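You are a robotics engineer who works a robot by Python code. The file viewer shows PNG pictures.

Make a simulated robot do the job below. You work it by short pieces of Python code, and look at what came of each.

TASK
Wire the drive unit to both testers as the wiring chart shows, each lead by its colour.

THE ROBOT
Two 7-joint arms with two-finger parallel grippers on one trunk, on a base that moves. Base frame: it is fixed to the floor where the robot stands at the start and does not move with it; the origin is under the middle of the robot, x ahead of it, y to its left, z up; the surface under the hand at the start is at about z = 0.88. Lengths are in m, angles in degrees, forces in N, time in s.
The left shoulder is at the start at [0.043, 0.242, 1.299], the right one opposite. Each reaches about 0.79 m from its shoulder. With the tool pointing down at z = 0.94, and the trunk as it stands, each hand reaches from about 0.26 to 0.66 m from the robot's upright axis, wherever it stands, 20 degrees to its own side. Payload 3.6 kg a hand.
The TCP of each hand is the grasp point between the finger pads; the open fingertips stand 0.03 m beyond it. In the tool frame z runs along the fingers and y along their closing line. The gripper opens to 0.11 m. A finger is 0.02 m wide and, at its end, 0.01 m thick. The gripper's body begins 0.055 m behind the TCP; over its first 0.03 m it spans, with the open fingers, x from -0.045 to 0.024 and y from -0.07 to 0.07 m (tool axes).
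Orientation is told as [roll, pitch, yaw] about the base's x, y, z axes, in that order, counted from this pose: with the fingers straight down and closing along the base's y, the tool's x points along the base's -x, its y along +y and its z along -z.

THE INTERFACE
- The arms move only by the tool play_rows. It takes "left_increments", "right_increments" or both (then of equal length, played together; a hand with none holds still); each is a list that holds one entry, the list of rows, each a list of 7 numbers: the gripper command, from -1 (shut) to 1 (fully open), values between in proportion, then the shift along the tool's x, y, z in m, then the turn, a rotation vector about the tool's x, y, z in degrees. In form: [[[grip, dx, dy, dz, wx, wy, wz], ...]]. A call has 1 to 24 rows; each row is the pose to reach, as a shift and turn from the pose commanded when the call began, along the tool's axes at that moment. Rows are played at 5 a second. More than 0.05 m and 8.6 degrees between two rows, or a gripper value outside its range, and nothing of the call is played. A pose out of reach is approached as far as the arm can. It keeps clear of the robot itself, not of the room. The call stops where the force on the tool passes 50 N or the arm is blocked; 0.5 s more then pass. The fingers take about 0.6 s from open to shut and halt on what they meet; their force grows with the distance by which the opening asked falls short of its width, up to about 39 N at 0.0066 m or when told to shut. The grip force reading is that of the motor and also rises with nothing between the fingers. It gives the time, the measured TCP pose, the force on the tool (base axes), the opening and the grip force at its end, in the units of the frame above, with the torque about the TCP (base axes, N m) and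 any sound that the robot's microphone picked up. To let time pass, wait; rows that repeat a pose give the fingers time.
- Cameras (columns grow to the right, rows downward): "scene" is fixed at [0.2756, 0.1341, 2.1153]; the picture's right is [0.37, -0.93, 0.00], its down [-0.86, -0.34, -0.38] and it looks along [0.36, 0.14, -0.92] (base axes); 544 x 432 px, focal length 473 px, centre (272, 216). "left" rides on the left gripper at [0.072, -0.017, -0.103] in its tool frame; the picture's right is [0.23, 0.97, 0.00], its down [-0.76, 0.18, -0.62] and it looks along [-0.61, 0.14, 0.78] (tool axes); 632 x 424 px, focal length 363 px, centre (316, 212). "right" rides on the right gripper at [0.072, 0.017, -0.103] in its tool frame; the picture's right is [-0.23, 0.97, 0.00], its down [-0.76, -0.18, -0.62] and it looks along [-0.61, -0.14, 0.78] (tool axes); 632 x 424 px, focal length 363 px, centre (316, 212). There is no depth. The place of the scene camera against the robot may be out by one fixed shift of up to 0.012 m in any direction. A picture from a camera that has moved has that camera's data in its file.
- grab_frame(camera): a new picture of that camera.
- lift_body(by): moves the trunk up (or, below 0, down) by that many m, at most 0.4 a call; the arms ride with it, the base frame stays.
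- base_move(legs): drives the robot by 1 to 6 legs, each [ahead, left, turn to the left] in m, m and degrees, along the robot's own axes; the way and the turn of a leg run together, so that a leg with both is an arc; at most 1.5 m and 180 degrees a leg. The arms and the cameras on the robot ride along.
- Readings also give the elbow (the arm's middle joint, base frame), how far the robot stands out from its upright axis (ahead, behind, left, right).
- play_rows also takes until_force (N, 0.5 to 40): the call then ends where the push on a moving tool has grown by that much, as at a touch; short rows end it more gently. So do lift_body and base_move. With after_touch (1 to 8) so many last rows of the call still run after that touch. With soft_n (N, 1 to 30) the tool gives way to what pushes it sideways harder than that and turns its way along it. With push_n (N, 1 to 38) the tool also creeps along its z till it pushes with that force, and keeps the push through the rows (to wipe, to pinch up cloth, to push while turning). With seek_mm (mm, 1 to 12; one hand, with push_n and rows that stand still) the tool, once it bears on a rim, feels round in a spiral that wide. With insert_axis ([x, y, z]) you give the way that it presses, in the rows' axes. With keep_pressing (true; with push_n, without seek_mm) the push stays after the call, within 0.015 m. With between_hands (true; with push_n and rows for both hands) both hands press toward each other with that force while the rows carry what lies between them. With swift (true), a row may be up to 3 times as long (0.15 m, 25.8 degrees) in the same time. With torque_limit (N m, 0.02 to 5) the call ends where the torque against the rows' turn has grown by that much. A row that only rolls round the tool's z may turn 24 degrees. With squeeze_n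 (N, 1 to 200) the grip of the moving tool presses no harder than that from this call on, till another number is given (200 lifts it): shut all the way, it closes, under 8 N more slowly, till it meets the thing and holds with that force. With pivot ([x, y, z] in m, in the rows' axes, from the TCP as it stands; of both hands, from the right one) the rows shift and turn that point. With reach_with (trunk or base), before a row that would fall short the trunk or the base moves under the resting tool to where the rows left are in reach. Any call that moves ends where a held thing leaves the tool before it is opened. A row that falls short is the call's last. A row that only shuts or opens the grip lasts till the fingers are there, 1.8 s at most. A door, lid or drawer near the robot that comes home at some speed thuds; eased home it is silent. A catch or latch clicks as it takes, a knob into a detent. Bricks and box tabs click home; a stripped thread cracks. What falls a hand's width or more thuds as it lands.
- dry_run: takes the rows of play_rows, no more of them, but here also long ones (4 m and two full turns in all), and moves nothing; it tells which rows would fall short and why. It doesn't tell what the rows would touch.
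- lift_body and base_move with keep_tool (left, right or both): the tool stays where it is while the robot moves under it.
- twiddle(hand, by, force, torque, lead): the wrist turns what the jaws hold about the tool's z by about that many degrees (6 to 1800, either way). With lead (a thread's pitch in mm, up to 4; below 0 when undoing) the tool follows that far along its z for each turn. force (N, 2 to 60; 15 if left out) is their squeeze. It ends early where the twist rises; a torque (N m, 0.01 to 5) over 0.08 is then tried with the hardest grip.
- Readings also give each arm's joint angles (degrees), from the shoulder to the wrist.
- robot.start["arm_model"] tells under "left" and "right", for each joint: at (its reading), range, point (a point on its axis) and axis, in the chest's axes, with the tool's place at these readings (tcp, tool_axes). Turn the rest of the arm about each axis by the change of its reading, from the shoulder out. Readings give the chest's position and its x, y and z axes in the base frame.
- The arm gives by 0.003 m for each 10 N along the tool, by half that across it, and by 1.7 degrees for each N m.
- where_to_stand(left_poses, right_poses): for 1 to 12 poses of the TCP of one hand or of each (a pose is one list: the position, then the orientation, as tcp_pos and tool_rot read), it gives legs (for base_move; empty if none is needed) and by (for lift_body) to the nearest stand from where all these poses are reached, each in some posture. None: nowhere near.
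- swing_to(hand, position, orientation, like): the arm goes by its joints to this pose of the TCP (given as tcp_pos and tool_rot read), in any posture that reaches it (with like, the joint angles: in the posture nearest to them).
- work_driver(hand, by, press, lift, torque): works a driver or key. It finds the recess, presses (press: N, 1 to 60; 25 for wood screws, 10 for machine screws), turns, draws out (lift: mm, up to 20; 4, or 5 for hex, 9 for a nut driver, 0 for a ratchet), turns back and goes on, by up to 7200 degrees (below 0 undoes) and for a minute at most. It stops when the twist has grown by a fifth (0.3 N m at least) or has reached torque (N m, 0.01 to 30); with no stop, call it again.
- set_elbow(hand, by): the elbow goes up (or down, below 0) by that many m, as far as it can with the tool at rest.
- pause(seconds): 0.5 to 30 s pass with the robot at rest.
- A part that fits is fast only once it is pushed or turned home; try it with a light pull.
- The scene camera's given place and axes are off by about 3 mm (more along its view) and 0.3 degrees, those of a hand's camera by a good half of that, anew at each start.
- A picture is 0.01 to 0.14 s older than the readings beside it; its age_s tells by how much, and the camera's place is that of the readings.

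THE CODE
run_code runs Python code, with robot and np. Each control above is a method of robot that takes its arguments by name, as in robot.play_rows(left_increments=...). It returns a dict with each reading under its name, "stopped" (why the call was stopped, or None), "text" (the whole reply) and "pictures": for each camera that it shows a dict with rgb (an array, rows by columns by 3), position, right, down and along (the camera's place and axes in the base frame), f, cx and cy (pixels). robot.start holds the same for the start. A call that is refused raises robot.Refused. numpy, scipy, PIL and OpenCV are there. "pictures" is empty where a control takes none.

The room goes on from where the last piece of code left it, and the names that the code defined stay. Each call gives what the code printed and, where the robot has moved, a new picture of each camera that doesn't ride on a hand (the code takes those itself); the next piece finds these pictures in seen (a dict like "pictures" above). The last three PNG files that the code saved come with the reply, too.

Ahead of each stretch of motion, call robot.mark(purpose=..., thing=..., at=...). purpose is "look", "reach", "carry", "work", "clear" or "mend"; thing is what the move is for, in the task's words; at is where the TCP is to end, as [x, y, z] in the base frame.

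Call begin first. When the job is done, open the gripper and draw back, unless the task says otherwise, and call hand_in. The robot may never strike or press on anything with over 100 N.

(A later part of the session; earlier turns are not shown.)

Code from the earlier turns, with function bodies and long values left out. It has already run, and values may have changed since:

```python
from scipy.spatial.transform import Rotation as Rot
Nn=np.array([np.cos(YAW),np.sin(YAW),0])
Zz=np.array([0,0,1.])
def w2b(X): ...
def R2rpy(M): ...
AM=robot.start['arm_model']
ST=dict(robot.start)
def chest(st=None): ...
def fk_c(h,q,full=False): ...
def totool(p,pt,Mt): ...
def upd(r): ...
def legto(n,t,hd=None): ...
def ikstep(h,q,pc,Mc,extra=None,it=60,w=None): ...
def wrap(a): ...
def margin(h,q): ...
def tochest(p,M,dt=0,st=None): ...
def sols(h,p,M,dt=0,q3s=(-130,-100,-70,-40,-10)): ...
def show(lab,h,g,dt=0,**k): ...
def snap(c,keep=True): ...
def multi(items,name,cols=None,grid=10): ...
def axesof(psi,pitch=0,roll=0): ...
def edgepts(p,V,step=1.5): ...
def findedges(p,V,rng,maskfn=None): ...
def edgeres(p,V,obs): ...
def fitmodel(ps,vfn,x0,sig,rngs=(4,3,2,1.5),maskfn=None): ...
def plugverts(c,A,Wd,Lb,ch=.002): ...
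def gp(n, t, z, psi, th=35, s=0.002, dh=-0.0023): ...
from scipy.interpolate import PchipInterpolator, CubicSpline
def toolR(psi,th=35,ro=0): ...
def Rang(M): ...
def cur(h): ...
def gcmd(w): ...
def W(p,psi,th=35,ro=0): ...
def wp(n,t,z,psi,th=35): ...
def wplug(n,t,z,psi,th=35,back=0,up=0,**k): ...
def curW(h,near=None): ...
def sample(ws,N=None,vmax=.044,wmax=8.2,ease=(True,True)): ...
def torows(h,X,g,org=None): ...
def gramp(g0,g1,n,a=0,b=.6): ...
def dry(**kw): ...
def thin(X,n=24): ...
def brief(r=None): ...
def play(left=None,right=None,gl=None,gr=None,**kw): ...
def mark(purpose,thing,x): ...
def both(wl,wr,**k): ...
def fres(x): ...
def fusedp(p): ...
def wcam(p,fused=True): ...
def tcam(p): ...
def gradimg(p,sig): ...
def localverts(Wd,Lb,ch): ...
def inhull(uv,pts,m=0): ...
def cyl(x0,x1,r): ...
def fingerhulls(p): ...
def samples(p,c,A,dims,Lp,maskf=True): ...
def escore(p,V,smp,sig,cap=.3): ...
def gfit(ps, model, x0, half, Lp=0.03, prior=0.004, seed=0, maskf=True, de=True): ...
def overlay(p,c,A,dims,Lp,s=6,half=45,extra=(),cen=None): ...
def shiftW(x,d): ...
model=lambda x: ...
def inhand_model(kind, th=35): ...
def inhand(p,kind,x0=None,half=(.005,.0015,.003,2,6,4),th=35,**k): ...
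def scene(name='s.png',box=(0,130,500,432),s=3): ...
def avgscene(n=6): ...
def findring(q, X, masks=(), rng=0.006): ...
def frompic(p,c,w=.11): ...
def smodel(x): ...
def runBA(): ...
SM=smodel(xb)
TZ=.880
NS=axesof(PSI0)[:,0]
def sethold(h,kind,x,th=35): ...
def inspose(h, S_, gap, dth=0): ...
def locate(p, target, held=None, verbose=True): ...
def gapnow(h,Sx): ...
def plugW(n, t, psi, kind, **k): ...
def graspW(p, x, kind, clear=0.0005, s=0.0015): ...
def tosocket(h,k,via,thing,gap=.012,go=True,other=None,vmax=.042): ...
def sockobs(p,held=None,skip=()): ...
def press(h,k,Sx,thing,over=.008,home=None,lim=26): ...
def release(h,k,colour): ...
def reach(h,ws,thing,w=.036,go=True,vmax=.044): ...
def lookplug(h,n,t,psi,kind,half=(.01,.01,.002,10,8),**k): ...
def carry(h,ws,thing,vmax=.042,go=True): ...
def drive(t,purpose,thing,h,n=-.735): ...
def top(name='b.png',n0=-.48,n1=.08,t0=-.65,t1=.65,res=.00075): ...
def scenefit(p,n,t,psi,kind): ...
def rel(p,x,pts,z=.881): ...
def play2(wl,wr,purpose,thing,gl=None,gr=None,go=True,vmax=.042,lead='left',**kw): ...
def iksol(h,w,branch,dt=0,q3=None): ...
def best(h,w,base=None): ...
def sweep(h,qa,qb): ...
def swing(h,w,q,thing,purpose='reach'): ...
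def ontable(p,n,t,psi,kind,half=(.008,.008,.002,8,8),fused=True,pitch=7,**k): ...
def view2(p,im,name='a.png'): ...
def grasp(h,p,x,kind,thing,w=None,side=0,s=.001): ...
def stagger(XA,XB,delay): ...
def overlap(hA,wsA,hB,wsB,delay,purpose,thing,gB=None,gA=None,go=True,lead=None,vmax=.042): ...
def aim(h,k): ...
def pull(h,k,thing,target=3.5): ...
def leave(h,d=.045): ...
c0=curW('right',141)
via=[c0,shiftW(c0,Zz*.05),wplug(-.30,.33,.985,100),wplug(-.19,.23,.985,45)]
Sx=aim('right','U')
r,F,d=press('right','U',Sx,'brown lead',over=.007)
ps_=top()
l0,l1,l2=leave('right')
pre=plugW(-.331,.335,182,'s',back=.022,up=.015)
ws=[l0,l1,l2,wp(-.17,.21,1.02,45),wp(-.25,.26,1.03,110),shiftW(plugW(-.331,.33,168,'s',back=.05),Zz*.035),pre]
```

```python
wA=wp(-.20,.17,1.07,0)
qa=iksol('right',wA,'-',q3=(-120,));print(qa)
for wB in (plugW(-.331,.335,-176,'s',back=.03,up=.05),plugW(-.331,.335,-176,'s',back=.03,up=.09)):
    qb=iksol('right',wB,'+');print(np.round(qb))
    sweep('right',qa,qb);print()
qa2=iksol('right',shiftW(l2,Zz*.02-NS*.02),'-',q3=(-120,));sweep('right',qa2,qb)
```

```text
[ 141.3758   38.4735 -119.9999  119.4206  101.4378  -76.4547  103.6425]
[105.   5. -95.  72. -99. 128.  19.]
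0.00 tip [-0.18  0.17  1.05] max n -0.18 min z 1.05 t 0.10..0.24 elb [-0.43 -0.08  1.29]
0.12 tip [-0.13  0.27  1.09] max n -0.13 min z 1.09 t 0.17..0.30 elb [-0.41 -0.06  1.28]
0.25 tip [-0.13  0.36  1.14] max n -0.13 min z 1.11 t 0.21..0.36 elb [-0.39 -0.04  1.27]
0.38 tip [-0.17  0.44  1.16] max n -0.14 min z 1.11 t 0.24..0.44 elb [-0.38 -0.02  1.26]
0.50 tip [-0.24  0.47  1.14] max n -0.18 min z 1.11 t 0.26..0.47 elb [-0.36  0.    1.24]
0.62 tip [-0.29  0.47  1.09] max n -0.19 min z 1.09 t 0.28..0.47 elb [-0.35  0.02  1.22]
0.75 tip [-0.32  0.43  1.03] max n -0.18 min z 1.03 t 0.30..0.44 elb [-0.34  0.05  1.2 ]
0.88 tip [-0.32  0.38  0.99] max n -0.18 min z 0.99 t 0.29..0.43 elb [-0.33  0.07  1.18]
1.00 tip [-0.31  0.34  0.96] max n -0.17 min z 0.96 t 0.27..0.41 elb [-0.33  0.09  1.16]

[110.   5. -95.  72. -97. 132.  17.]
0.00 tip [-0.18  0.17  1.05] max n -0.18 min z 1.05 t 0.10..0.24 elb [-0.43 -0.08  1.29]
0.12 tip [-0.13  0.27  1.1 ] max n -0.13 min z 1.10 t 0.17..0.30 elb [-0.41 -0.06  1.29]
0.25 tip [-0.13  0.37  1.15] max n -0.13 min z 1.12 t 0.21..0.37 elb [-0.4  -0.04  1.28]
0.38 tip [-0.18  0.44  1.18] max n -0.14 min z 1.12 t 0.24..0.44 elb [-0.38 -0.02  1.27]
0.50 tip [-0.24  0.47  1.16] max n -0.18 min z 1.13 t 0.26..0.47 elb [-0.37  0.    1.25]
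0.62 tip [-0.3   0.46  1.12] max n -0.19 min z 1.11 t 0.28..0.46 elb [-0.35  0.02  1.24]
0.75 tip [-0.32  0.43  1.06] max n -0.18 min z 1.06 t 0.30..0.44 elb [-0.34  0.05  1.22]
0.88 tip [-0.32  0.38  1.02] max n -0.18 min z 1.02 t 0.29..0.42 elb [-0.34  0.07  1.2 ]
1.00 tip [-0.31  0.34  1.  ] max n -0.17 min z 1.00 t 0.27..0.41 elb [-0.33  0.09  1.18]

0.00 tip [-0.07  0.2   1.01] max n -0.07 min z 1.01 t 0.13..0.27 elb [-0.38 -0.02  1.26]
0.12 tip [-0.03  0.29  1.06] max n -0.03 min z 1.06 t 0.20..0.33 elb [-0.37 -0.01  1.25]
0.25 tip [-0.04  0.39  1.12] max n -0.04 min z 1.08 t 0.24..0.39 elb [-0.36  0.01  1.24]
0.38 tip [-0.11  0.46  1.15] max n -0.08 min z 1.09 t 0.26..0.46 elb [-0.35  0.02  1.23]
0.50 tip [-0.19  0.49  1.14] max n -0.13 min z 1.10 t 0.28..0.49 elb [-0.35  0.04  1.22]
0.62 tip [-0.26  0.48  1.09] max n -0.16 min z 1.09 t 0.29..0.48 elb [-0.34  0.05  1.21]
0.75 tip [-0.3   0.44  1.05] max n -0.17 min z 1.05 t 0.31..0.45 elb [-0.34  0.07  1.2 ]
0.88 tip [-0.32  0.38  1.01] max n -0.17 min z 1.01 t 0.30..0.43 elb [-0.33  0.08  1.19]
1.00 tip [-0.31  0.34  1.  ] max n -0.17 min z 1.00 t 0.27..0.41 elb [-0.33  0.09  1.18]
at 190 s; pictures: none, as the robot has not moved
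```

```python
ws=release('right','U','brown')
wA=wp(-.15,.185,1.04,0)
X=sample(ws+[wA]);print(dry(right=X))
mark('clear','brown lead',wA);r=play(right=X);brief(r)
wB=plugW(-.331,.335,-176,'s',back=.03,up=.04);qb=iksol('right',wB,'+')
sweep('right',np.array(ST['right_joints']) if 'right_joints' in ST else iksol('right',wA,'-',q3=(-120,)),qb)
print([k for k in ST])
```

```text
every row is in reach
  > right joints allow a turn about the tool's z of: [70.0, -270.0]
left tcp [-0.2644  0.5759  0.9854] ang [-180.    35.3    0.2] F [0.1 0.3 0.1] w 0.014 gf 39.2 q [ 114   38 -110   83 -104  134   -6] elb [-0.38  0.75  1.18]
right tcp [-0.1523  0.1838  1.0418] ang [-0.  35.2  0.3] F [ 0.2  0.1 -0.1] w 0.031 gf 0.2 q [ 133   34 -118  109   97  -73  100] elb [-0.4  -0.06  1.27]
t 192.1 base [-0.7331  0.3347] 7.8 chest z 1.1398
0.00 tip [-0.13  0.19  1.02] max n -0.13 min z 1.02 t 0.12..0.26 elb [-0.4  -0.06  1.27]
0.12 tip [-0.09  0.28  1.06] max n -0.09 min z 1.06 t 0.19..0.32 elb [-0.39 -0.04  1.26]
0.25 tip [-0.09  0.38  1.11] max n -0.09 min z 1.08 t 0.23..0.38 elb [-0.37 -0.02  1.25]
0.38 tip [-0.15  0.45  1.13] max n -0.11 min z 1.08 t 0.25..0.45 elb [-0.36 -0.    1.24]
0.50 tip [-0.22  0.48  1.12] max n -0.16 min z 1.08 t 0.27..0.48 elb [-0.35  0.02  1.22]
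0.62 tip [-0.28  0.47  1.07] max n -0.18 min z 1.07 t 0.29..0.47 elb [-0.34  0.04  1.2 ]
0.75 tip [-0.31  0.43  1.01] max n -0.18 min z 1.01 t 0.31..0.44 elb [-0.33  0.05  1.19]
0.88 tip [-0.32  0.38  0.97] max n -0.17 min z 0.97 t 0.29..0.43 elb [-0.33  0.07  1.17]
1.00 tip [-0.31  0.34  0.95] max n -0.17 min z 0.95 t 0.27..0.41 elb [-0.33  0.09  1.15]
['stopped', 'text', 'time_s', 'left_tcp_pos', 'left_tool_rot', 'left_ft_force', 'left_wrist_torque', 'left_gripper_width', 'left_grasp_force', 'left_joint angles', 'left_elbow', 'right_tcp_pos', 'right_tool_rot', 'right_ft_force', 'right_wrist_torque', 'right_gripper_width', 'right_grasp_force', 'right_joint angles', 'right_elbow', 'trunk travel left (down, up)', 'robot x, y, heading', 'stands out', 'chest position', 'chest axes', 'pictures', 'arm_model', 'the left hand was carried 0.04 m aside', "left joints allow a turn about the tool's z of", "right joints allow a turn about the tool's z of", 'stopped in row 12 (left hand)', 'stopped in row 11 (left hand)', 'heard', 'left_mean force', 'right_mean force', 'stopped in row 5 (left hand)', 'stopped in row 7 (left hand)', 'stopped in row 10 (right hand)', 'stopped in row 9 (right hand)', 'stopped in row 9 (left hand)', 'stopped in row 10 (left hand)']
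at 192 s; pictures: scene
```

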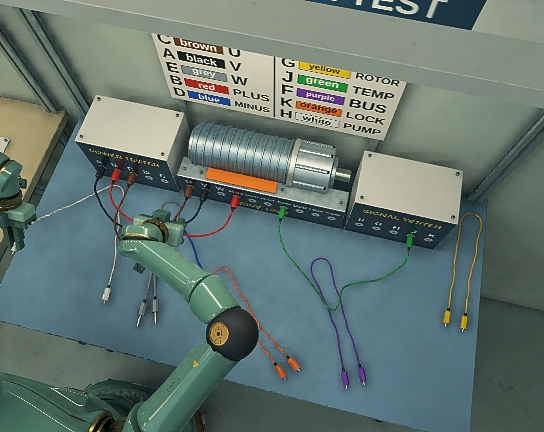

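```python
wB=plugW(-.331,.335,-176,'s',back=.03,up=.045);qb=iksol('right',wB,'+')
r=swing('right',wB,qb,'white lead');print(r['stopped'])
p,x,e=lookplug('right',-.331,.335,-176,'s')
```

```text
left tcp [-0.2641  0.5759  0.9852] ang [-180.    35.3    0.2] F [ 0.6  0.7 -0.3] w 0.014 gf 39.1 q [ 114   38 -109   83 -105  135   -7] elb [-0.39  0.75  1.19]
right tcp [-0.2974  0.3378  0.9807] ang [-176.    35.1   -0.2] F [-0.3  1.2  0.7] w 0.031 gf 0.1 q [105   5 -96  72 -98 127  20] elb [-0.33  0.09  1.16]
t 196.4 base [-0.7331  0.3347] 7.8 chest z 1.1397
None
plug [  -0.3323    0.3343    0.8874 -173.532    -1.1459    0.2179] 0.5113555071273392
at 196 s; pictures: scene, a.png
```

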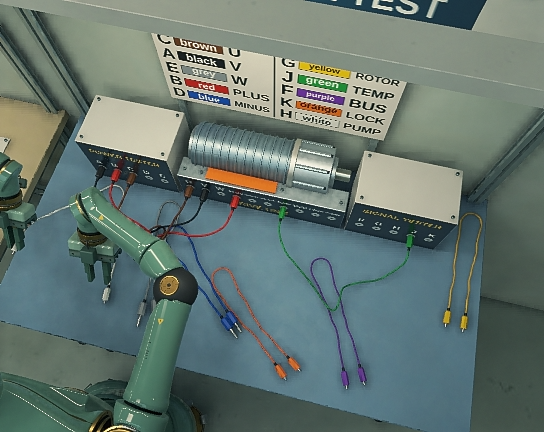

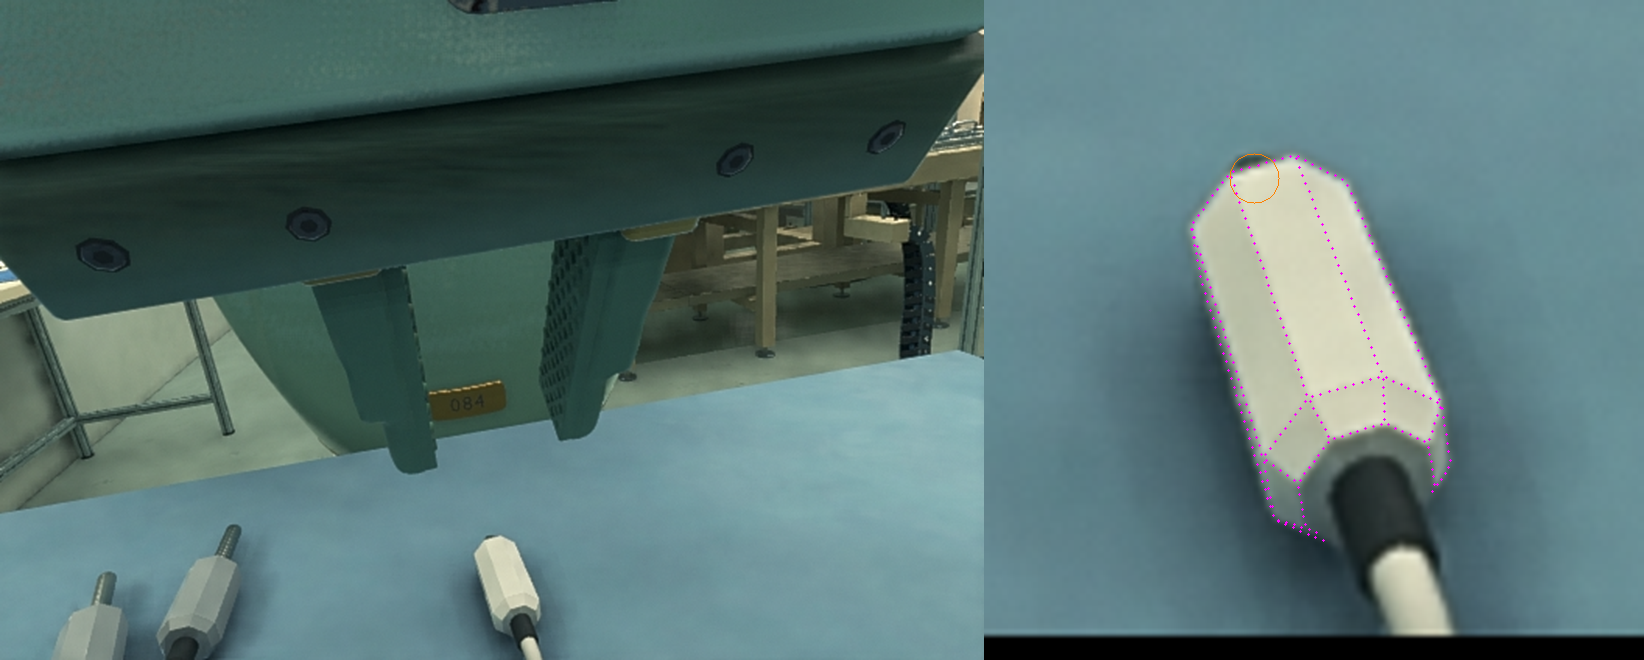

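```python
g=graspW(p,x,'s',clear=0,s=.001);mark('reach','white lead',g)
M=toolR(*g[3:]);near=shiftW(g,-M[:,2]*.008+Zz*.017)
r=play(right=sample([curW('right',x[3]),near],vmax=.025))
p,x,e=lookplug('right',x[0],x[1],x[3],'s',half=(.004,.004,.002,5,5))
ok=grasp('right',p,x,'s','white lead');print(ok)
ps_=top()
```

```text
plug [  -0.3319    0.3354    0.8869 -173.6262   -0.6397    0.1088] 0.5012902985509181
down: F [-1.2 -0.7  1.9] z 0.9107 above aim 0.0001 stopped in row 8 (ri
  > right joints allow a turn about the tool's z of: [150.0, -190.0]
left tcp [-0.2643  0.576   0.9854] ang [-180.    35.3    0.2] F [0.8 0.3 0.2] w 0.0137 gf 39.2 q [ 114   38 -109   83 -105  135   -7] elb [-0.39  0.75  1.19]
right tcp [-0.3157  0.3365  0.9109] ang [-173.6   34.7   -0.2] F [-0.2  0.1  0. ] w 0.0138 gf 38.7 q [  98    6  -98   76 -101  120   23] elb [-0.33  0.09  1.11]
t 200.0 base [-0.7331  0.3347] 7.8 chest z 1.1397
in hand [-0.0018  0.0002  0.0021  0.4177  0.1488 -0.3533] 0.44300422813329077
True
at 200 s; pictures: scene, a.png, b.png
```

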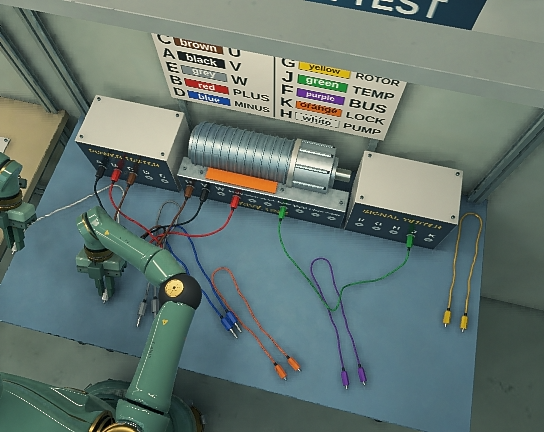

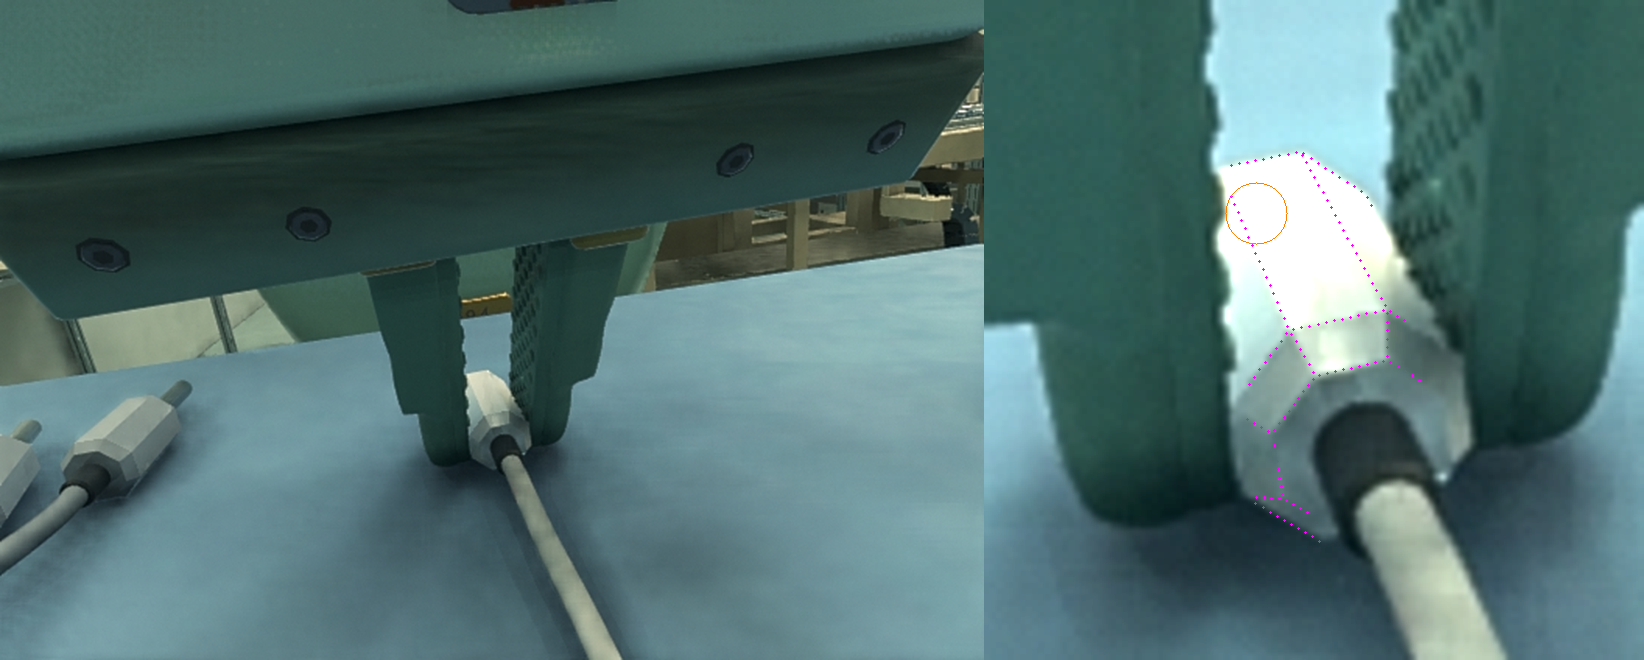

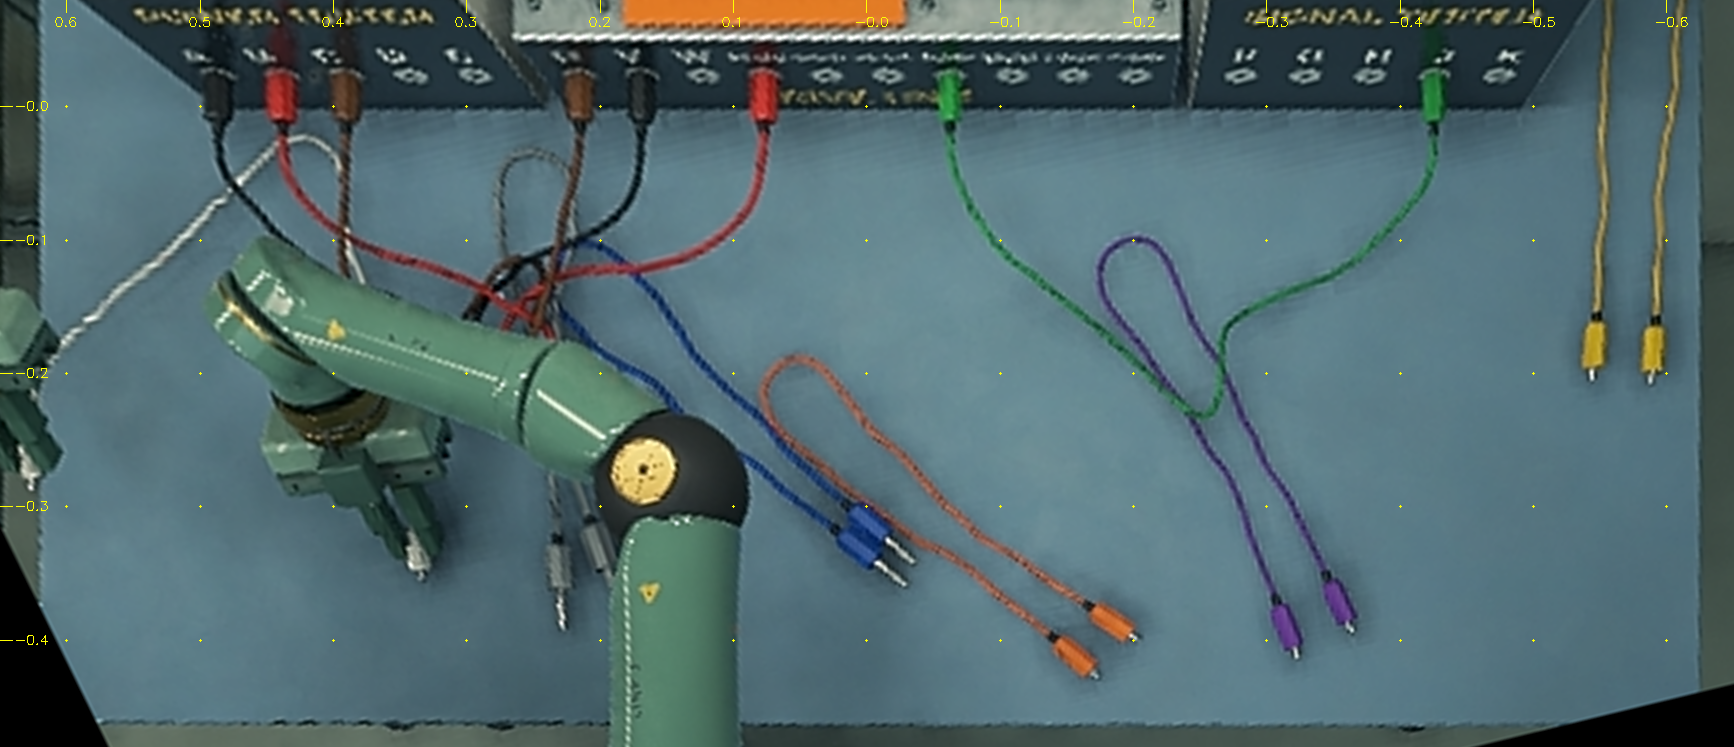

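```python
def timed(keys,n):
    k=np.array([a for a,b in keys],float);Wk=np.array([b for a,b in keys])
    k=np.r_[k[0]-1,k,k[-1]+1];Wk=np.vstack([Wk[0],Wk,Wk[-1]])
    return PchipInterpolator(k,Wk)(np.clip(np.arange(1,n+1),k[1],k[-2]))
def steps(X,c):
    Y=np.vstack([c,X]);R=Rot.from_matrix([toolR(*y[3:]) for y in Y])
    return round(np.linalg.norm(np.diff(Y[:,:3],axis=0),axis=1).max(),4),round(np.degrees((R[:-1].inv()*R[1:]).magnitude()).max(),2)
def handpts(w):
    M=toolR(*w[3:]);P=[(0,0,.03,.015),(0,0,-.02,.025),(0,.045,-.08,.04),(0,-.045,-.08,.04),(.072,0,-.1,.03),(0,0,-.15,.05),(0,0,-.23,.065)]
    return np.array([np.r_[w[:3]+M@np.array(q[:3]),q[3]] for q in P])
def clear2(XL,XR):
    o=[]
    for a,b in zip(XL,XR):
        A=handpts(a);B=handpts(b)
        o.append(((np.linalg.norm(A[:,None,:3]-B[None,:,:3],axis=2)-A[:,None,3]-B[None,:,3]).min(),np.linalg.norm(A[0,:3]-B[0,:3])))
    o=np.array(o);return 'min clearance %.3f at %d, max plug distance %.3f'%(o[:,0].min(),o[:,0].argmin(),o[:,1].max())
def playX(XL,XR,cuts=None,GL=None,GRr=None):
    n=len(XL if XL is not None else XR);cuts=cuts or ([0,n] if n<=24 else [0,n//2,n])
    for a,b in zip(cuts[:-1],cuts[1:]):
        kw={}
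        if XL is not None: kw['left']=XL[a:b];kw['gl']=None if GL is None else GL[a:b]
        if XR is not None: kw['right']=XR[a:b];kw['gr']=None if GRr is None else GRr[a:b]
        r=play(**kw)
        if r['stopped']: break
    brief(r);return not r['stopped']
cl=curW('left',180);cr=curW('right',-174)
XL=timed([(0,cl),(9,wplug(-.45,.60,.955,168)),(17,wplug(-.42,.64,1.05,112)),(25,wplug(-.34,.61,1.115,50)),(34,wplug(-.27,.55,1.12,0))],42)
XR=timed([(0,cr),(2,shiftW(cr,Zz*.022-Nn*.006)),(9,wplug(-.45,.26,.95,-172)),(19,wplug(-.43,.16,1.07,-152)),(28,wplug(-.38,.09,1.115,-90)),(42,wplug(-.27,.09,1.12,0))],42)
print(steps(XL,cl),steps(XR,cr),clear2(XL,XR))
print(dry(left=thin(XL),right=thin(XR)))
```

```text
(np.float64(0.0286), np.float64(8.57)) (np.float64(0.0266), np.float64(8.57)) min clearance 0.080 at 2, max plug distance 0.515
every row is in reach
at 200 s; pictures: scene
```

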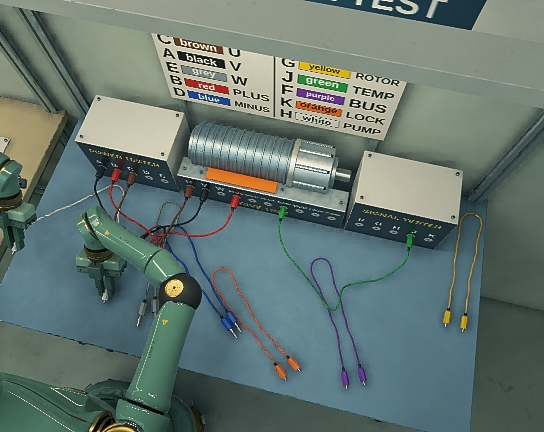

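```python
XL=timed([(0,cl),(8,wplug(-.45,.60,.955,168)),(16,wplug(-.42,.64,1.05,112)),(24,wplug(-.34,.61,1.115,52)),(34,wplug(-.27,.55,1.12,0))],41)
XR=timed([(0,cr),(2,shiftW(cr,Zz*.022-Nn*.006)),(8,wplug(-.45,.26,.95,-172)),(17,wplug(-.43,.16,1.07,-148)),(26,wplug(-.38,.09,1.115,-88)),(41,wplug(-.27,.09,1.12,0))],41)
print(steps(XL,cl),steps(XR,cr),clear2(XL,XR))
mark('carry','white lead',XL[-1])
playX(XL[:17],XR[:17]);ps_=top()
```

```text
(np.float64(0.0316), np.float64(8.5)) (np.float64(0.0309), np.float64(7.83)) min clearance 0.080 at 1, max plug distance 0.520
  > left joints allow a turn about the tool's z of: [120.0, -240.0]
  > right joints allow a turn about the tool's z of: [180.0, -170.0]
left tcp [-0.4113  0.6255  1.0827] ang [104.5  34.9   0.2] F [-0.1  0.2 -0.1] w 0.014 gf 38.5 q [ 149   47 -119  135 -118  143  -56] elb [-0.48  0.78  1.3 ]
right tcp [-0.4164  0.1679  1.0917] ang [-148.    35.2    0. ] F [-0.5 -0.5 -0.7] w 0.0138 gf 38.9 q [125  34 -95 117 -97 143  -1] elb [-0.39 -0.06  1.24]
t 203.9 base [-0.7331  0.3347] 7.8 chest z 1.1397
at 204 s; pictures: scene, b.png
```

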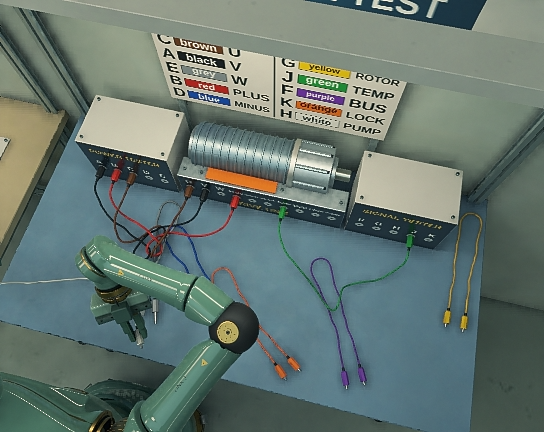

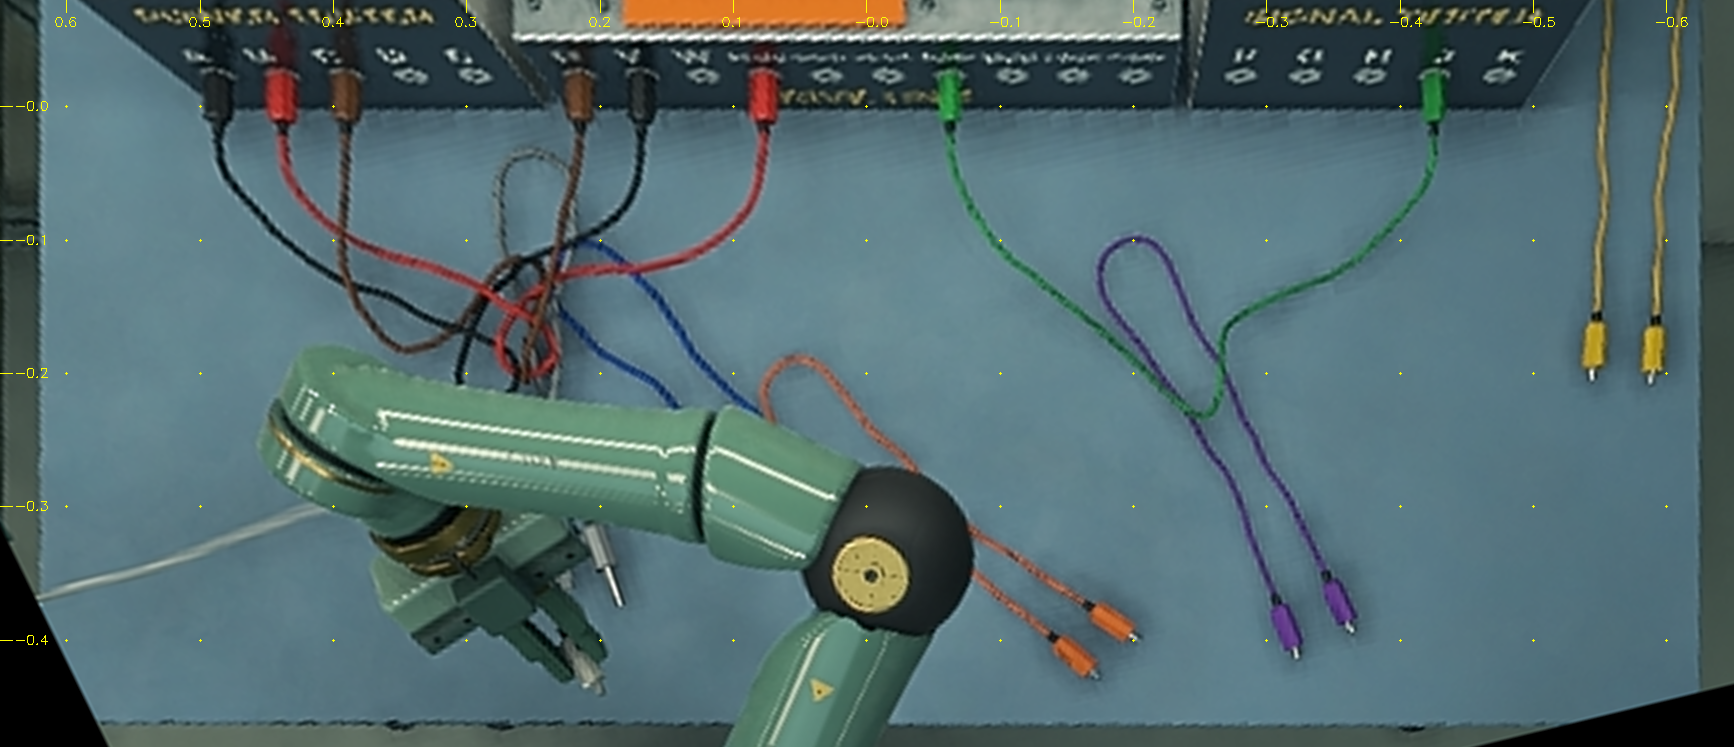

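```python
playX(XL[17:],XR[17:]);ps_=top()
for base in (-.2,-.25,-.3):
    print('base',base)
    print(' L PUMP',best('left',inspose('left',SM['PUMP'],-.01),base))
    print(' R H',best('right',inspose('right',SM['H'],-.01),base))
    print(' R y1',best('right',plugW(-.183,-.544,177,'s',back=.035),base))
    print(' R y2',best('right',plugW(-.186,-.588,177,'s',back=.035),base))
    print(' R G',best('right',inspose('right',SM['G'],-.01),base))
    print(' R K',best('right',inspose('right',SM['K'],-.01),base))
    print(' R F',best('right',inspose('right',SM['F'],-.01),base))
    for k in ('LOCK','BUS','ROTOR'): print(' L',k,best('left',inspose('left',SM[k],-.01),base))
    for nm,a in (('o1',(-.412,-.157,220)),('o2',(-.385,-.185,230)),('p1',(-.39,-.314,198)),('p2',(-.374,-.354,202))):
        print(' L',nm,best('left',plugW(*a,'s',back=.02),base));print(' R',nm,best('right',plugW(*a,'s',back=.02),base))
```

```text
> left joints allow a turn about the tool's z of: [40.0, -340.0]
  > right joints allow a turn about the tool's z of: [340.0, -30.0]
left tcp [-0.286   0.5509  1.1422] ang [-0.1 35.3  0.2] F [-0.4  0.6  0.2] w 0.014 gf 39.4 q [ 146   56 -103  132 -120   99 -135] elb [-0.5   0.82  1.27]
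right tcp [-0.2867  0.0903  1.1429] ang [-0.  35.1  0.1] F [ 0.7 -0.1  0.1] w 0.0138 gf 39.3 q [ 148   62 -105  133 -120   99 -140] elb [-0.52 -0.17  1.26]
t 209.1 base [-0.7331  0.3347] 7.8 chest z 1.1419
base -0.2
 L PUMP +  23 [ 106    0 -105   55 -129   73 -137] | -  24 [ 99   1 -90  55  82 -82  83]
 R H +  32 [ 108   27 -105   77 -130   69 -140] | -  51 [ 99  28 -90  77  82 -79  77]
 R y1 
 R y2 
 R G +  32 [ 108   20 -105   73 -131   71 -137] | -  44 [ 99  21 -90  74  82 -81  81]
 R K +  26 [ 117   36 -120   79 -116   55 -143] | -  60 [ 87  38 -70  79  79 -84  65]
 R F +  32 [ 107   13 -105   69 -131   72 -135] | -  37 [ 99  14 -90  69  82 -82  84]
 L LOCK +  31 [ 107    8 -105   63 -130   72 -136] | -  32 [ 99   9 -90  63  82 -82  83]
 L BUS +  33 [ 107   15 -105   69 -130   71 -137] | -  39 [ 99  16 -90  69  82 -81  82]
 L ROTOR +  30 [ 108   28 -105   76 -129   68 -142] | -  52 [ 99  29 -90  76  83 -77  75]
 L o1 +  25 [  75   36  -70  118 -109  104   87] | -  25 [  74   36  -70  118  136 -104  -28]
 R o1 +  12 [  92  -11  -90   77 -132  147   -6] | -  -2 [ 105  -13 -105   77  166 -124  -90]
 L o2 +  28 [  75   33  -70  115 -110   98   97] | -  28 [ 75  33 -70 115 130 -98 -22]
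 R o2 +  12 [ 105  -11 -105   77 -110  131  -11] | -  -1 [ 105  -11 -105   77  166 -131  -96]
 L p1 +  22 [ 93  -1 -90  80 -95 101  65] | -  19 [  77   -4  -70   80  141 -125  -35]
 R p1 +  41 [ 105   23 -105  102  -98  116   19] | -   4 [ 105   23 -105  102  160 -116  -84]
 L p2 +  15 [ 93  -8 -90  69 -94 101  65] | -  15 [  93   -8  -90   69  148 -101  -53]
 R p2 +  41 [ 105   28 -105  102 -105  123    8] | -   3 [ 105   28 -105  102  160 -123  -87]
base -0.25
 L PUMP +  32 [ 107    9 -105   64 -130   72 -136] | -  33 [ 99  10 -90  64  82 -82  83]
 R H +  32 [ 108   20 -105   73 -131   71 -137] | -  43 [ 99  21 -90  73  82 -81  82]
 R y1 
 R y2 
 R G +  32 [ 107   13 -105   68 -131   72 -135] | -  36 [ 99  14 -90  68  82 -82  84]
 R K +  29 [ 108   33 -105   78 -129   67 -143] | -  56 [ 99  34 -90  78  83 -76  73]
 R F +  27 [ 107    5 -105   61 -130   73 -135] | -  28 [ 99   6 -90  61  82 -83  85]
 L LOCK +  33 [ 107   16 -105   70 -130   71 -137] | -  40 [ 99  17 -90  70  82 -81  81]
 L BUS +  33 [ 108   23 -105   74 -130   69 -139] | -  46 [ 99  24 -90  74  82 -79  78]
 L ROTOR +  26 [ 116   31 -120   77 -116   56 -140] | -  57 [ 99  35 -90  77  84 -74  69]
 L o1 +  23 [  75   45  -70  121 -106  104   80] | -  23 [  75   45  -70  121  140 -104  -34]
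 R o1 +   1 [  92  -21  -90   62 -136  150  -13] | -  -4 [  92  -21  -90   62  168 -150  -69]
 L o2 +  25 [  75   42  -70  118 -106   98   92] | -  25 [ 75  42 -70 118 134 -98 -28]
 R o2 +   2 [ 104  -21 -105   63 -113  136  -18] | -  -5 [ 104  -21 -105   63  169 -136  -96]
 L p1 +  31 [ 93   8 -90  89 -95 101  65] | -  19 [  77    6  -70   89  144 -125  -34]
 R p1 +  37 [ 105   14 -105   95  -94  114   22] | -   3 [ 105   14 -105   96  161 -114  -83]
 L p2 +  25 [ 93   2 -90  80 -94 100  67] | -  22 [  78   -1  -70   80  141 -122  -35]
 R p2 +  41 [ 105   19 -105   96 -101  120   12] | -   2 [ 105   19 -105   96  161 -120  -86]
base -0.3
 L PUMP +  33 [ 107   17 -105   70 -130   71 -137] | -  41 [ 99  18 -90  70  82 -80  81]
 R H +  32 [ 107   12 -105   68 -131   72 -135] | -  36 [ 99  13 -90  68  82 -82  84]
 R y1 
 R y2 
 R G +  26 [ 107    4 -105   60 -130   73 -135] | -  28 [ 99   5 -90  60  82 -83  85]
 R K +  33 [ 108   26 -105   76 -131   69 -139] | -  50 [ 99  27 -90  76  82 -79  78]
 R F +  18 [  99   -4  -90   50 -145   82 -143] | -  18 [ 99  -4 -90  50  82 -82  84]
 L LOCK +  32 [ 108   24 -105   74 -130   69 -139] | -  47 [ 99  25 -90  74  82 -79  78]
 L BUS +  29 [ 108   30 -105   76 -129   67 -143] | -  53 [ 99  31 -90  76  83 -76  73]
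 L ROTOR +  25 [ 116   37 -120   77 -113   54 -147] | -  62 [ 87  39 -70  77  80 -82  60]
 L o1 +  21 [  59   48  -50  122 -118  123   67] | -  20 [ 92  56 -90 122 143 -93 -51]
 R o1 
 L o2 +  24 [  75   51  -70  120 -103   99   84] | -  24 [ 75  51 -70 120 138 -99 -35]
 R o2 
 L p1 +  40 [ 93  17 -90  97 -95 102  64] | -  16 [  77   15  -70   97  147 -125  -35]
 R p1 +  29 [  93    7  -90   88 -114  131   19] | -   2 [  93    7  -90   88  161 -131  -66]
 L p2 +  34 [ 93  11 -90  89 -94 100  66] | -  20 [  78    8  -70   89  143 -123  -35]
 R p2 +  33 [ 105   10 -105   89  -97  119   14] | -   1 [ 105   10 -105   90  163 -118  -86]
at 209 s; pictures: scene, b.png
```

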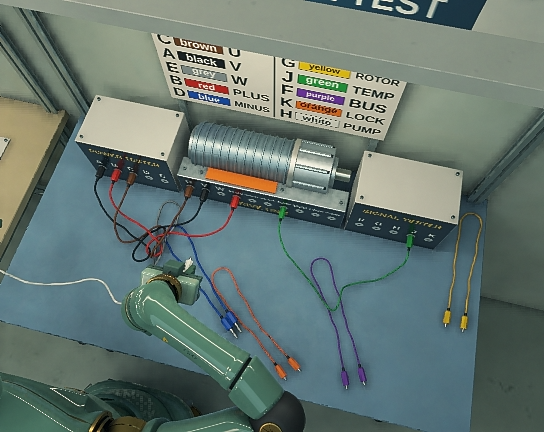

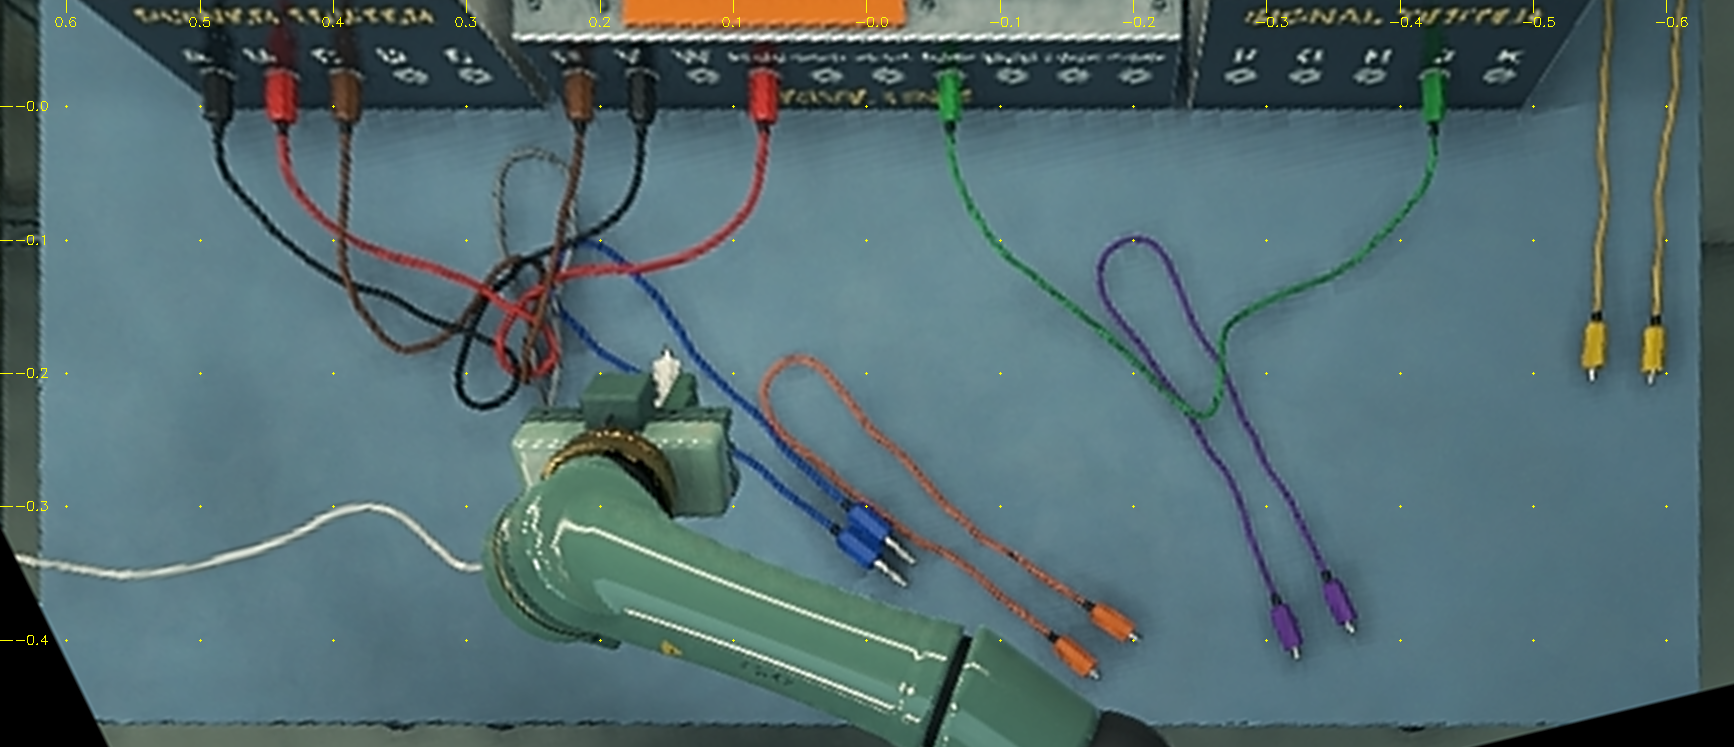

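```python
print(ST['stands out'],ST['trunk travel left (down, up)'],w2b(ST['chest position']),ST['chest axes'])
cp,cR=chest();q=np.array(ST['right_joint angles']);p_,M_,pts,ax=fk_c('right',q,True)
P=np.array([w2b(cp+cR@a) for a in pts]);print(np.round(P,3),np.round(w2b(cp+cR@p_),3))
for base in (-.25,-.3,-.35):
  for th in (35,45,52):
    for back in (0,.02):
        print(base,th,back,'y1',best('right',wplug(-.183,-.544,TZ+.0089,177,th=th,back=back,s=.001),base),'|| y2',best('right',wplug(-.186,-.588,TZ+.0089,177,th=th,back=back,s=.001),base))
```

```text
[0.472, 0.328, 0.551, 0.568] [-0.253, 0.51] [-0.6637  0.3337  1.1419] [[0.972, 0.1347, -0.1924], [-0.1373, 0.9905, 0.0001], [0.1906, 0.0263, 0.9813]]
[[-0.645  0.16   1.138]
 [-0.645  0.092  1.138]
 [-0.614  0.009  1.171]
 [-0.52  -0.169  1.259]
 [-0.466 -0.093  1.283]
 [-0.398  0.09   1.3  ]
 [-0.366  0.09   1.255]] [-0.288  0.09   1.145]
-0.25 35 0 y1 +  22 [ 102   19 -120   31 -112  142  -43] | -  -4 [  94   21  -90   31  168 -160  -94] || y2 +  19 [ 101   21 -120   28 -117  145  -51] | -  -3 [  94   23  -90   28  167 -163  -99]
-0.25 35 0.02 y1  || y2 
-0.25 45 0 y1  || y2 
-0.25 45 0.02 y1  || y2 
-0.25 52 0 y1  || y2 
-0.25 52 0.02 y1  || y2 
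-0.3 35 0 y1 +  25 [ 102   15 -120   34 -106  139  -34] | -  -4 [  94   17  -90   34  169 -157  -90] || y2 +  24 [ 102   20 -120   35 -109  140  -39] | -  -4 [  94   22  -90   35  168 -159  -92]
-0.3 35 0.02 y1 +  13 [ 101   10 -120   21 -117  150  -49] | -   1 [ 103    8 -135   21 -162 -145 -111] || y2 +  13 [ 101   14 -120   23 -119  150  -53] | -  -1 [ 103   13 -135   23 -165 -145 -115]
-0.3 45 0 y1  || y2 
-0.3 45 0.02 y1  || y2 
-0.3 52 0 y1  || y2 
-0.3 52 0.02 y1  || y2 
-0.35 35 0 y1 +  26 [ 102    9 -120   32 -103  138  -30] | -  -4 [  94   12  -90   33  168 -155  -87] || y2 +  26 [ 103   16 -120   37 -104  137  -31] | -  -4 [  94   18  -90   37  168 -156  -89]
-0.35 35 0.02 y1 +  12 [ 100    3 -120   17 -115  152  -47] | -   5 [ 102    2 -135   17 -158 -148 -106] || y2 +  17 [ 102   11 -120   26 -112  146  -43] | -  -1 [ 105    9 -135   26 -165 -141 -112]
-0.35 45 0 y1  || y2 
-0.35 45 0.02 y1  || y2 
-0.35 52 0 y1  || y2 
-0.35 52 0.02 y1  || y2
at 209 s; pictures: none, as the robot has not moved
```

```python
print(AM['right']['range'])
for base in (-.19,-.21,-.23):
    print('base',base)
    print(' L PUMP',best('left',inspose('left',SM['PUMP'],-.017),base))
    for up in (0,.035):
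        print(' R y1',best('right',plugW(-.183,-.544,177,'s',up=up),base))
        print(' R y2',best('right',plugW(-.186,-.588,177,'s',up=up),base))
    for nm,a in (('o1',(-.412,-.157,220)),('o2',(-.385,-.185,230)),('p1',(-.39,-.314,198)),('p2',(-.374,-.354,202))):
        h='left' if nm[1]=='1' else 'right'
        print(' ',h,nm,best(h,plugW(*a,'s',back=.02,up=.015),base))
```

```text
[[-66.0, 170.0], [-23.0, 147.0], [-147.0, 147.0], [2.0, 144.0], [-164.0, 164.0], [-164.0, 164.0], [-172.0, 172.0]]
base -0.19
 L PUMP +  20 [  99   -2  -90   49 -144   80 -145] | -  20 [ 99  -2 -90  49  82 -80  80]
 R y1 +  12 [  98   17 -120   15 -125  152  -65] | -   0 [  94   15  -90    7  162 -164 -111]
 R y2 
 R y1 +  11 [ 106   19 -135   23 -108  149  -60] | -  -2 [ 106   19 -135   24 -166 -149 -118]
 R y2 
  left o1 +  26 [  77   34  -70  118 -108  104   89] | -  26 [  77   34  -70  118  138 -104  -26]
  right o2 +  14 [ 108   -9 -105   80 -107  131  -11] | -  -3 [ 108   -9 -105   80  168 -131  -96]
  left p1 +  20 [ 95  -3 -90  78 -93 102  65] | -  17 [  79   -5  -70   78  143 -125  -34]
  right p2 +  39 [ 107   29 -105  103 -104  124    6] | -   1 [ 119   25 -120  103  163 -110 -101]
base -0.21
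 L PUMP +  23 [ 106    1 -105   54 -128   72 -138] | -  24 [ 99   2 -90  54  82 -81  81]
 R y1 +  17 [ 100   20 -120   24 -118  146  -54] | -  -3 [  94   21  -90   24  167 -163 -100]
 R y2 
 R y1 +  12 [ 104   21 -120   29 -122  152  -56] | -  -4 [ 107   19 -135   29 -168 -145 -117]
 R y2 +  10 [ 104   20 -135   18 -114  153  -69] | -   0 [ 104   20 -135   19 -165 -153 -119]
  left o1 +  24 [  77   38  -70  119 -106  104   87] | -  24 [  77   38  -70  119  139 -104  -28]
  right o2 +  10 [ 107  -13 -105   75 -108  132  -13] | -  -4 [ 107  -12 -105   75  169 -132  -96]
  left p1 +  24 [ 95   1 -90  82 -93 101  65] | -  19 [  79   -2  -70   82  144 -125  -33]
  right p2 +  40 [ 107   26 -105  101 -102  123    8] | -   1 [ 107   26 -105  101  163 -123  -86]
base -0.23
 L PUMP +  27 [ 106    4 -105   58 -128   72 -138] | -  28 [ 99   5 -90  58  82 -81  81]
 R y1 +  20 [ 101   19 -120   28 -115  144  -48] | -  -3 [  94   21  -90   28  168 -162  -96]
 R y2 +  15 [  99   21 -120   21 -121  148  -59] | -  -1 [  94   22  -90   22  166 -164 -103]
 R y1 +  14 [ 105   21 -120   32 -118  149  -50] | -  -4 [ 108   19 -135   32 -169 -142 -116]
 R y2 +  11 [ 107   21 -135   27 -106  147  -57] | -  -4 [ 107   21 -135   27 -168 -147 -119]
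  left o1 +  23 [  77   41  -70  120 -105  104   84] | -  23 [  77   41  -70  121  141 -104  -30]
  right o2 +   6 [ 107  -17 -105   70 -109  134  -15] | -  -6 [ 107  -16 -105   70  170 -134  -96]
  left p1 +  27 [ 95   5 -90  86 -93 101  66] | -  18 [  79    2  -70   86  145 -125  -33]
  right p2 +  41 [ 107   23 -105   99 -101  122   10] | -   0 [ 107   23 -105   99  163 -122  -86]
at 209 s; pictures: none, as the robot has not moved
```

```python
r=drive(-.21,'carry','white lead','left',n=-.73);print(r['stopped'])
ps_=top()
```

```text
left tcp [-0.2812  0.0056  1.1424] ang [-0.2 35.2  0.2] F [ 0.3 -0.3  0.5] w 0.014 gf 39.4 q [ 146   56 -103  132 -120   99 -135] elb [-0.49  0.27  1.27]
right tcp [-0.2842 -0.4559  1.1424] ang [-0.4 35.2  0. ] F [-0.8  0.6 -0.5] w 0.0138 gf 39.5 q [ 148   62 -105  133 -120   99 -140] elb [-0.52 -0.71  1.26]
t 212.7 base [-0.7317 -0.2131] 7.7 chest z 1.1401
None
at 213 s; pictures: scene, b.png
```

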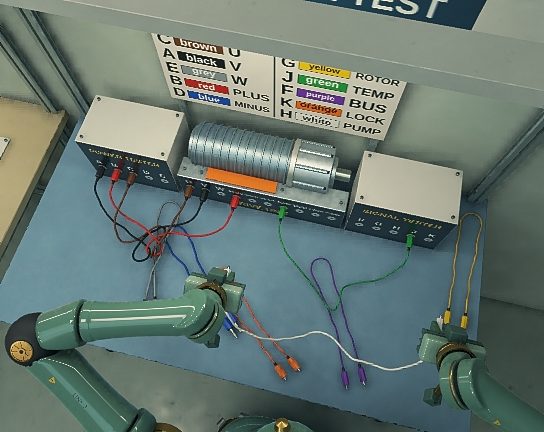

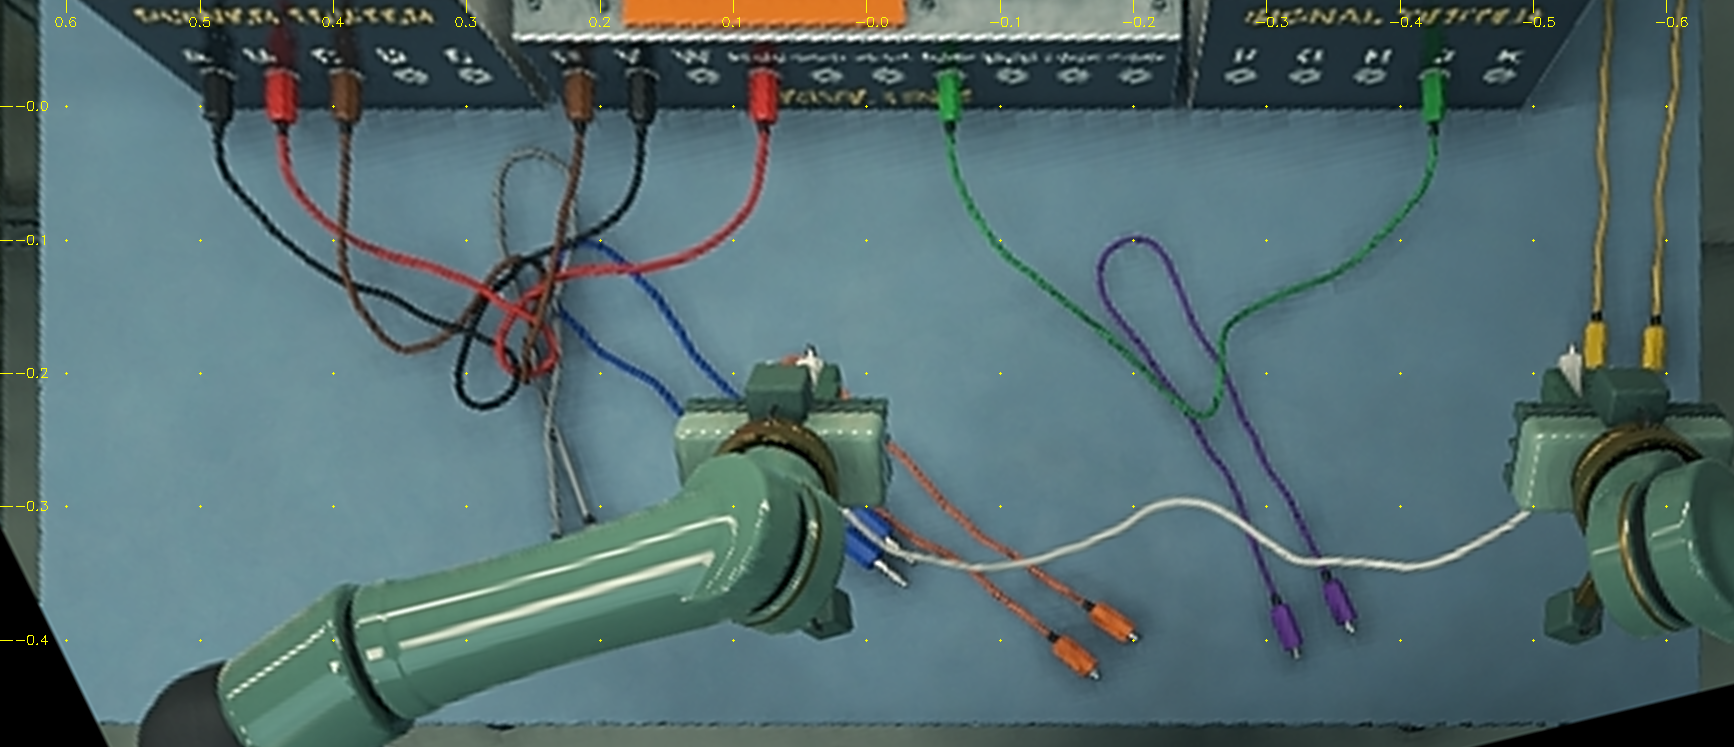

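```python
cl=curW('left',0);cr=curW('right',0)
tg=inspose('left',SM['PUMP'],.012)
wl=[cl,wplug(-.15,-.10,1.06,0),shiftW(tg,-NS*.03+Zz*.015),tg]
wr=[cr,wplug(-.17,-.445,1.09,0),wplug(-.11,-.425,1.0,0)]
XL,XR=both(wl,wr,vmax=.042);print(clear2(XL,XR))
ok=play2(wl,wr,'carry','white lead to PUMP')
Sx=aim('left','PUMP')
```

```text
min clearance 0.081 at 8, max plug distance 0.450
11 every row is in reach
  > left joints allow a turn about the tool's z of: [50.0, -320.0]
  > right joints allow a turn about the tool's z of: [330.0, -50.0]
left tcp [-0.0525 -0.203   0.9638] ang [-0.1 35.  -0.2] F [ 0.2  0.9 -0.3] w 0.014 gf 39.1 q [ 109    5 -108   68 -130   74 -129] elb [-0.33  0.03  1.17]
right tcp [-0.1259 -0.4248  1.023 ] ang [ 0.1 34.9  0. ] F [ 0.6  0.2 -0.5] w 0.0138 gf 38.8 q [ 122   44 -109  106 -131   77 -134] elb [-0.41 -0.65  1.22]
t 216.3 base [-0.7317 -0.2128] 7.7 chest z 1.1401
in hand [-0.0065 -0.0003  0.0024  0.181   0.1758  0.0927] 0.5027160860737053
rings ['ROTOR', 'BUS', 'LOCK', 'F', 'G'] shift [0.0001 0.     0.0014] rms 0.28
tip offset [ 0.0123 -0.0038 -0.    ]
at 216 s; pictures: scene, l.png
```

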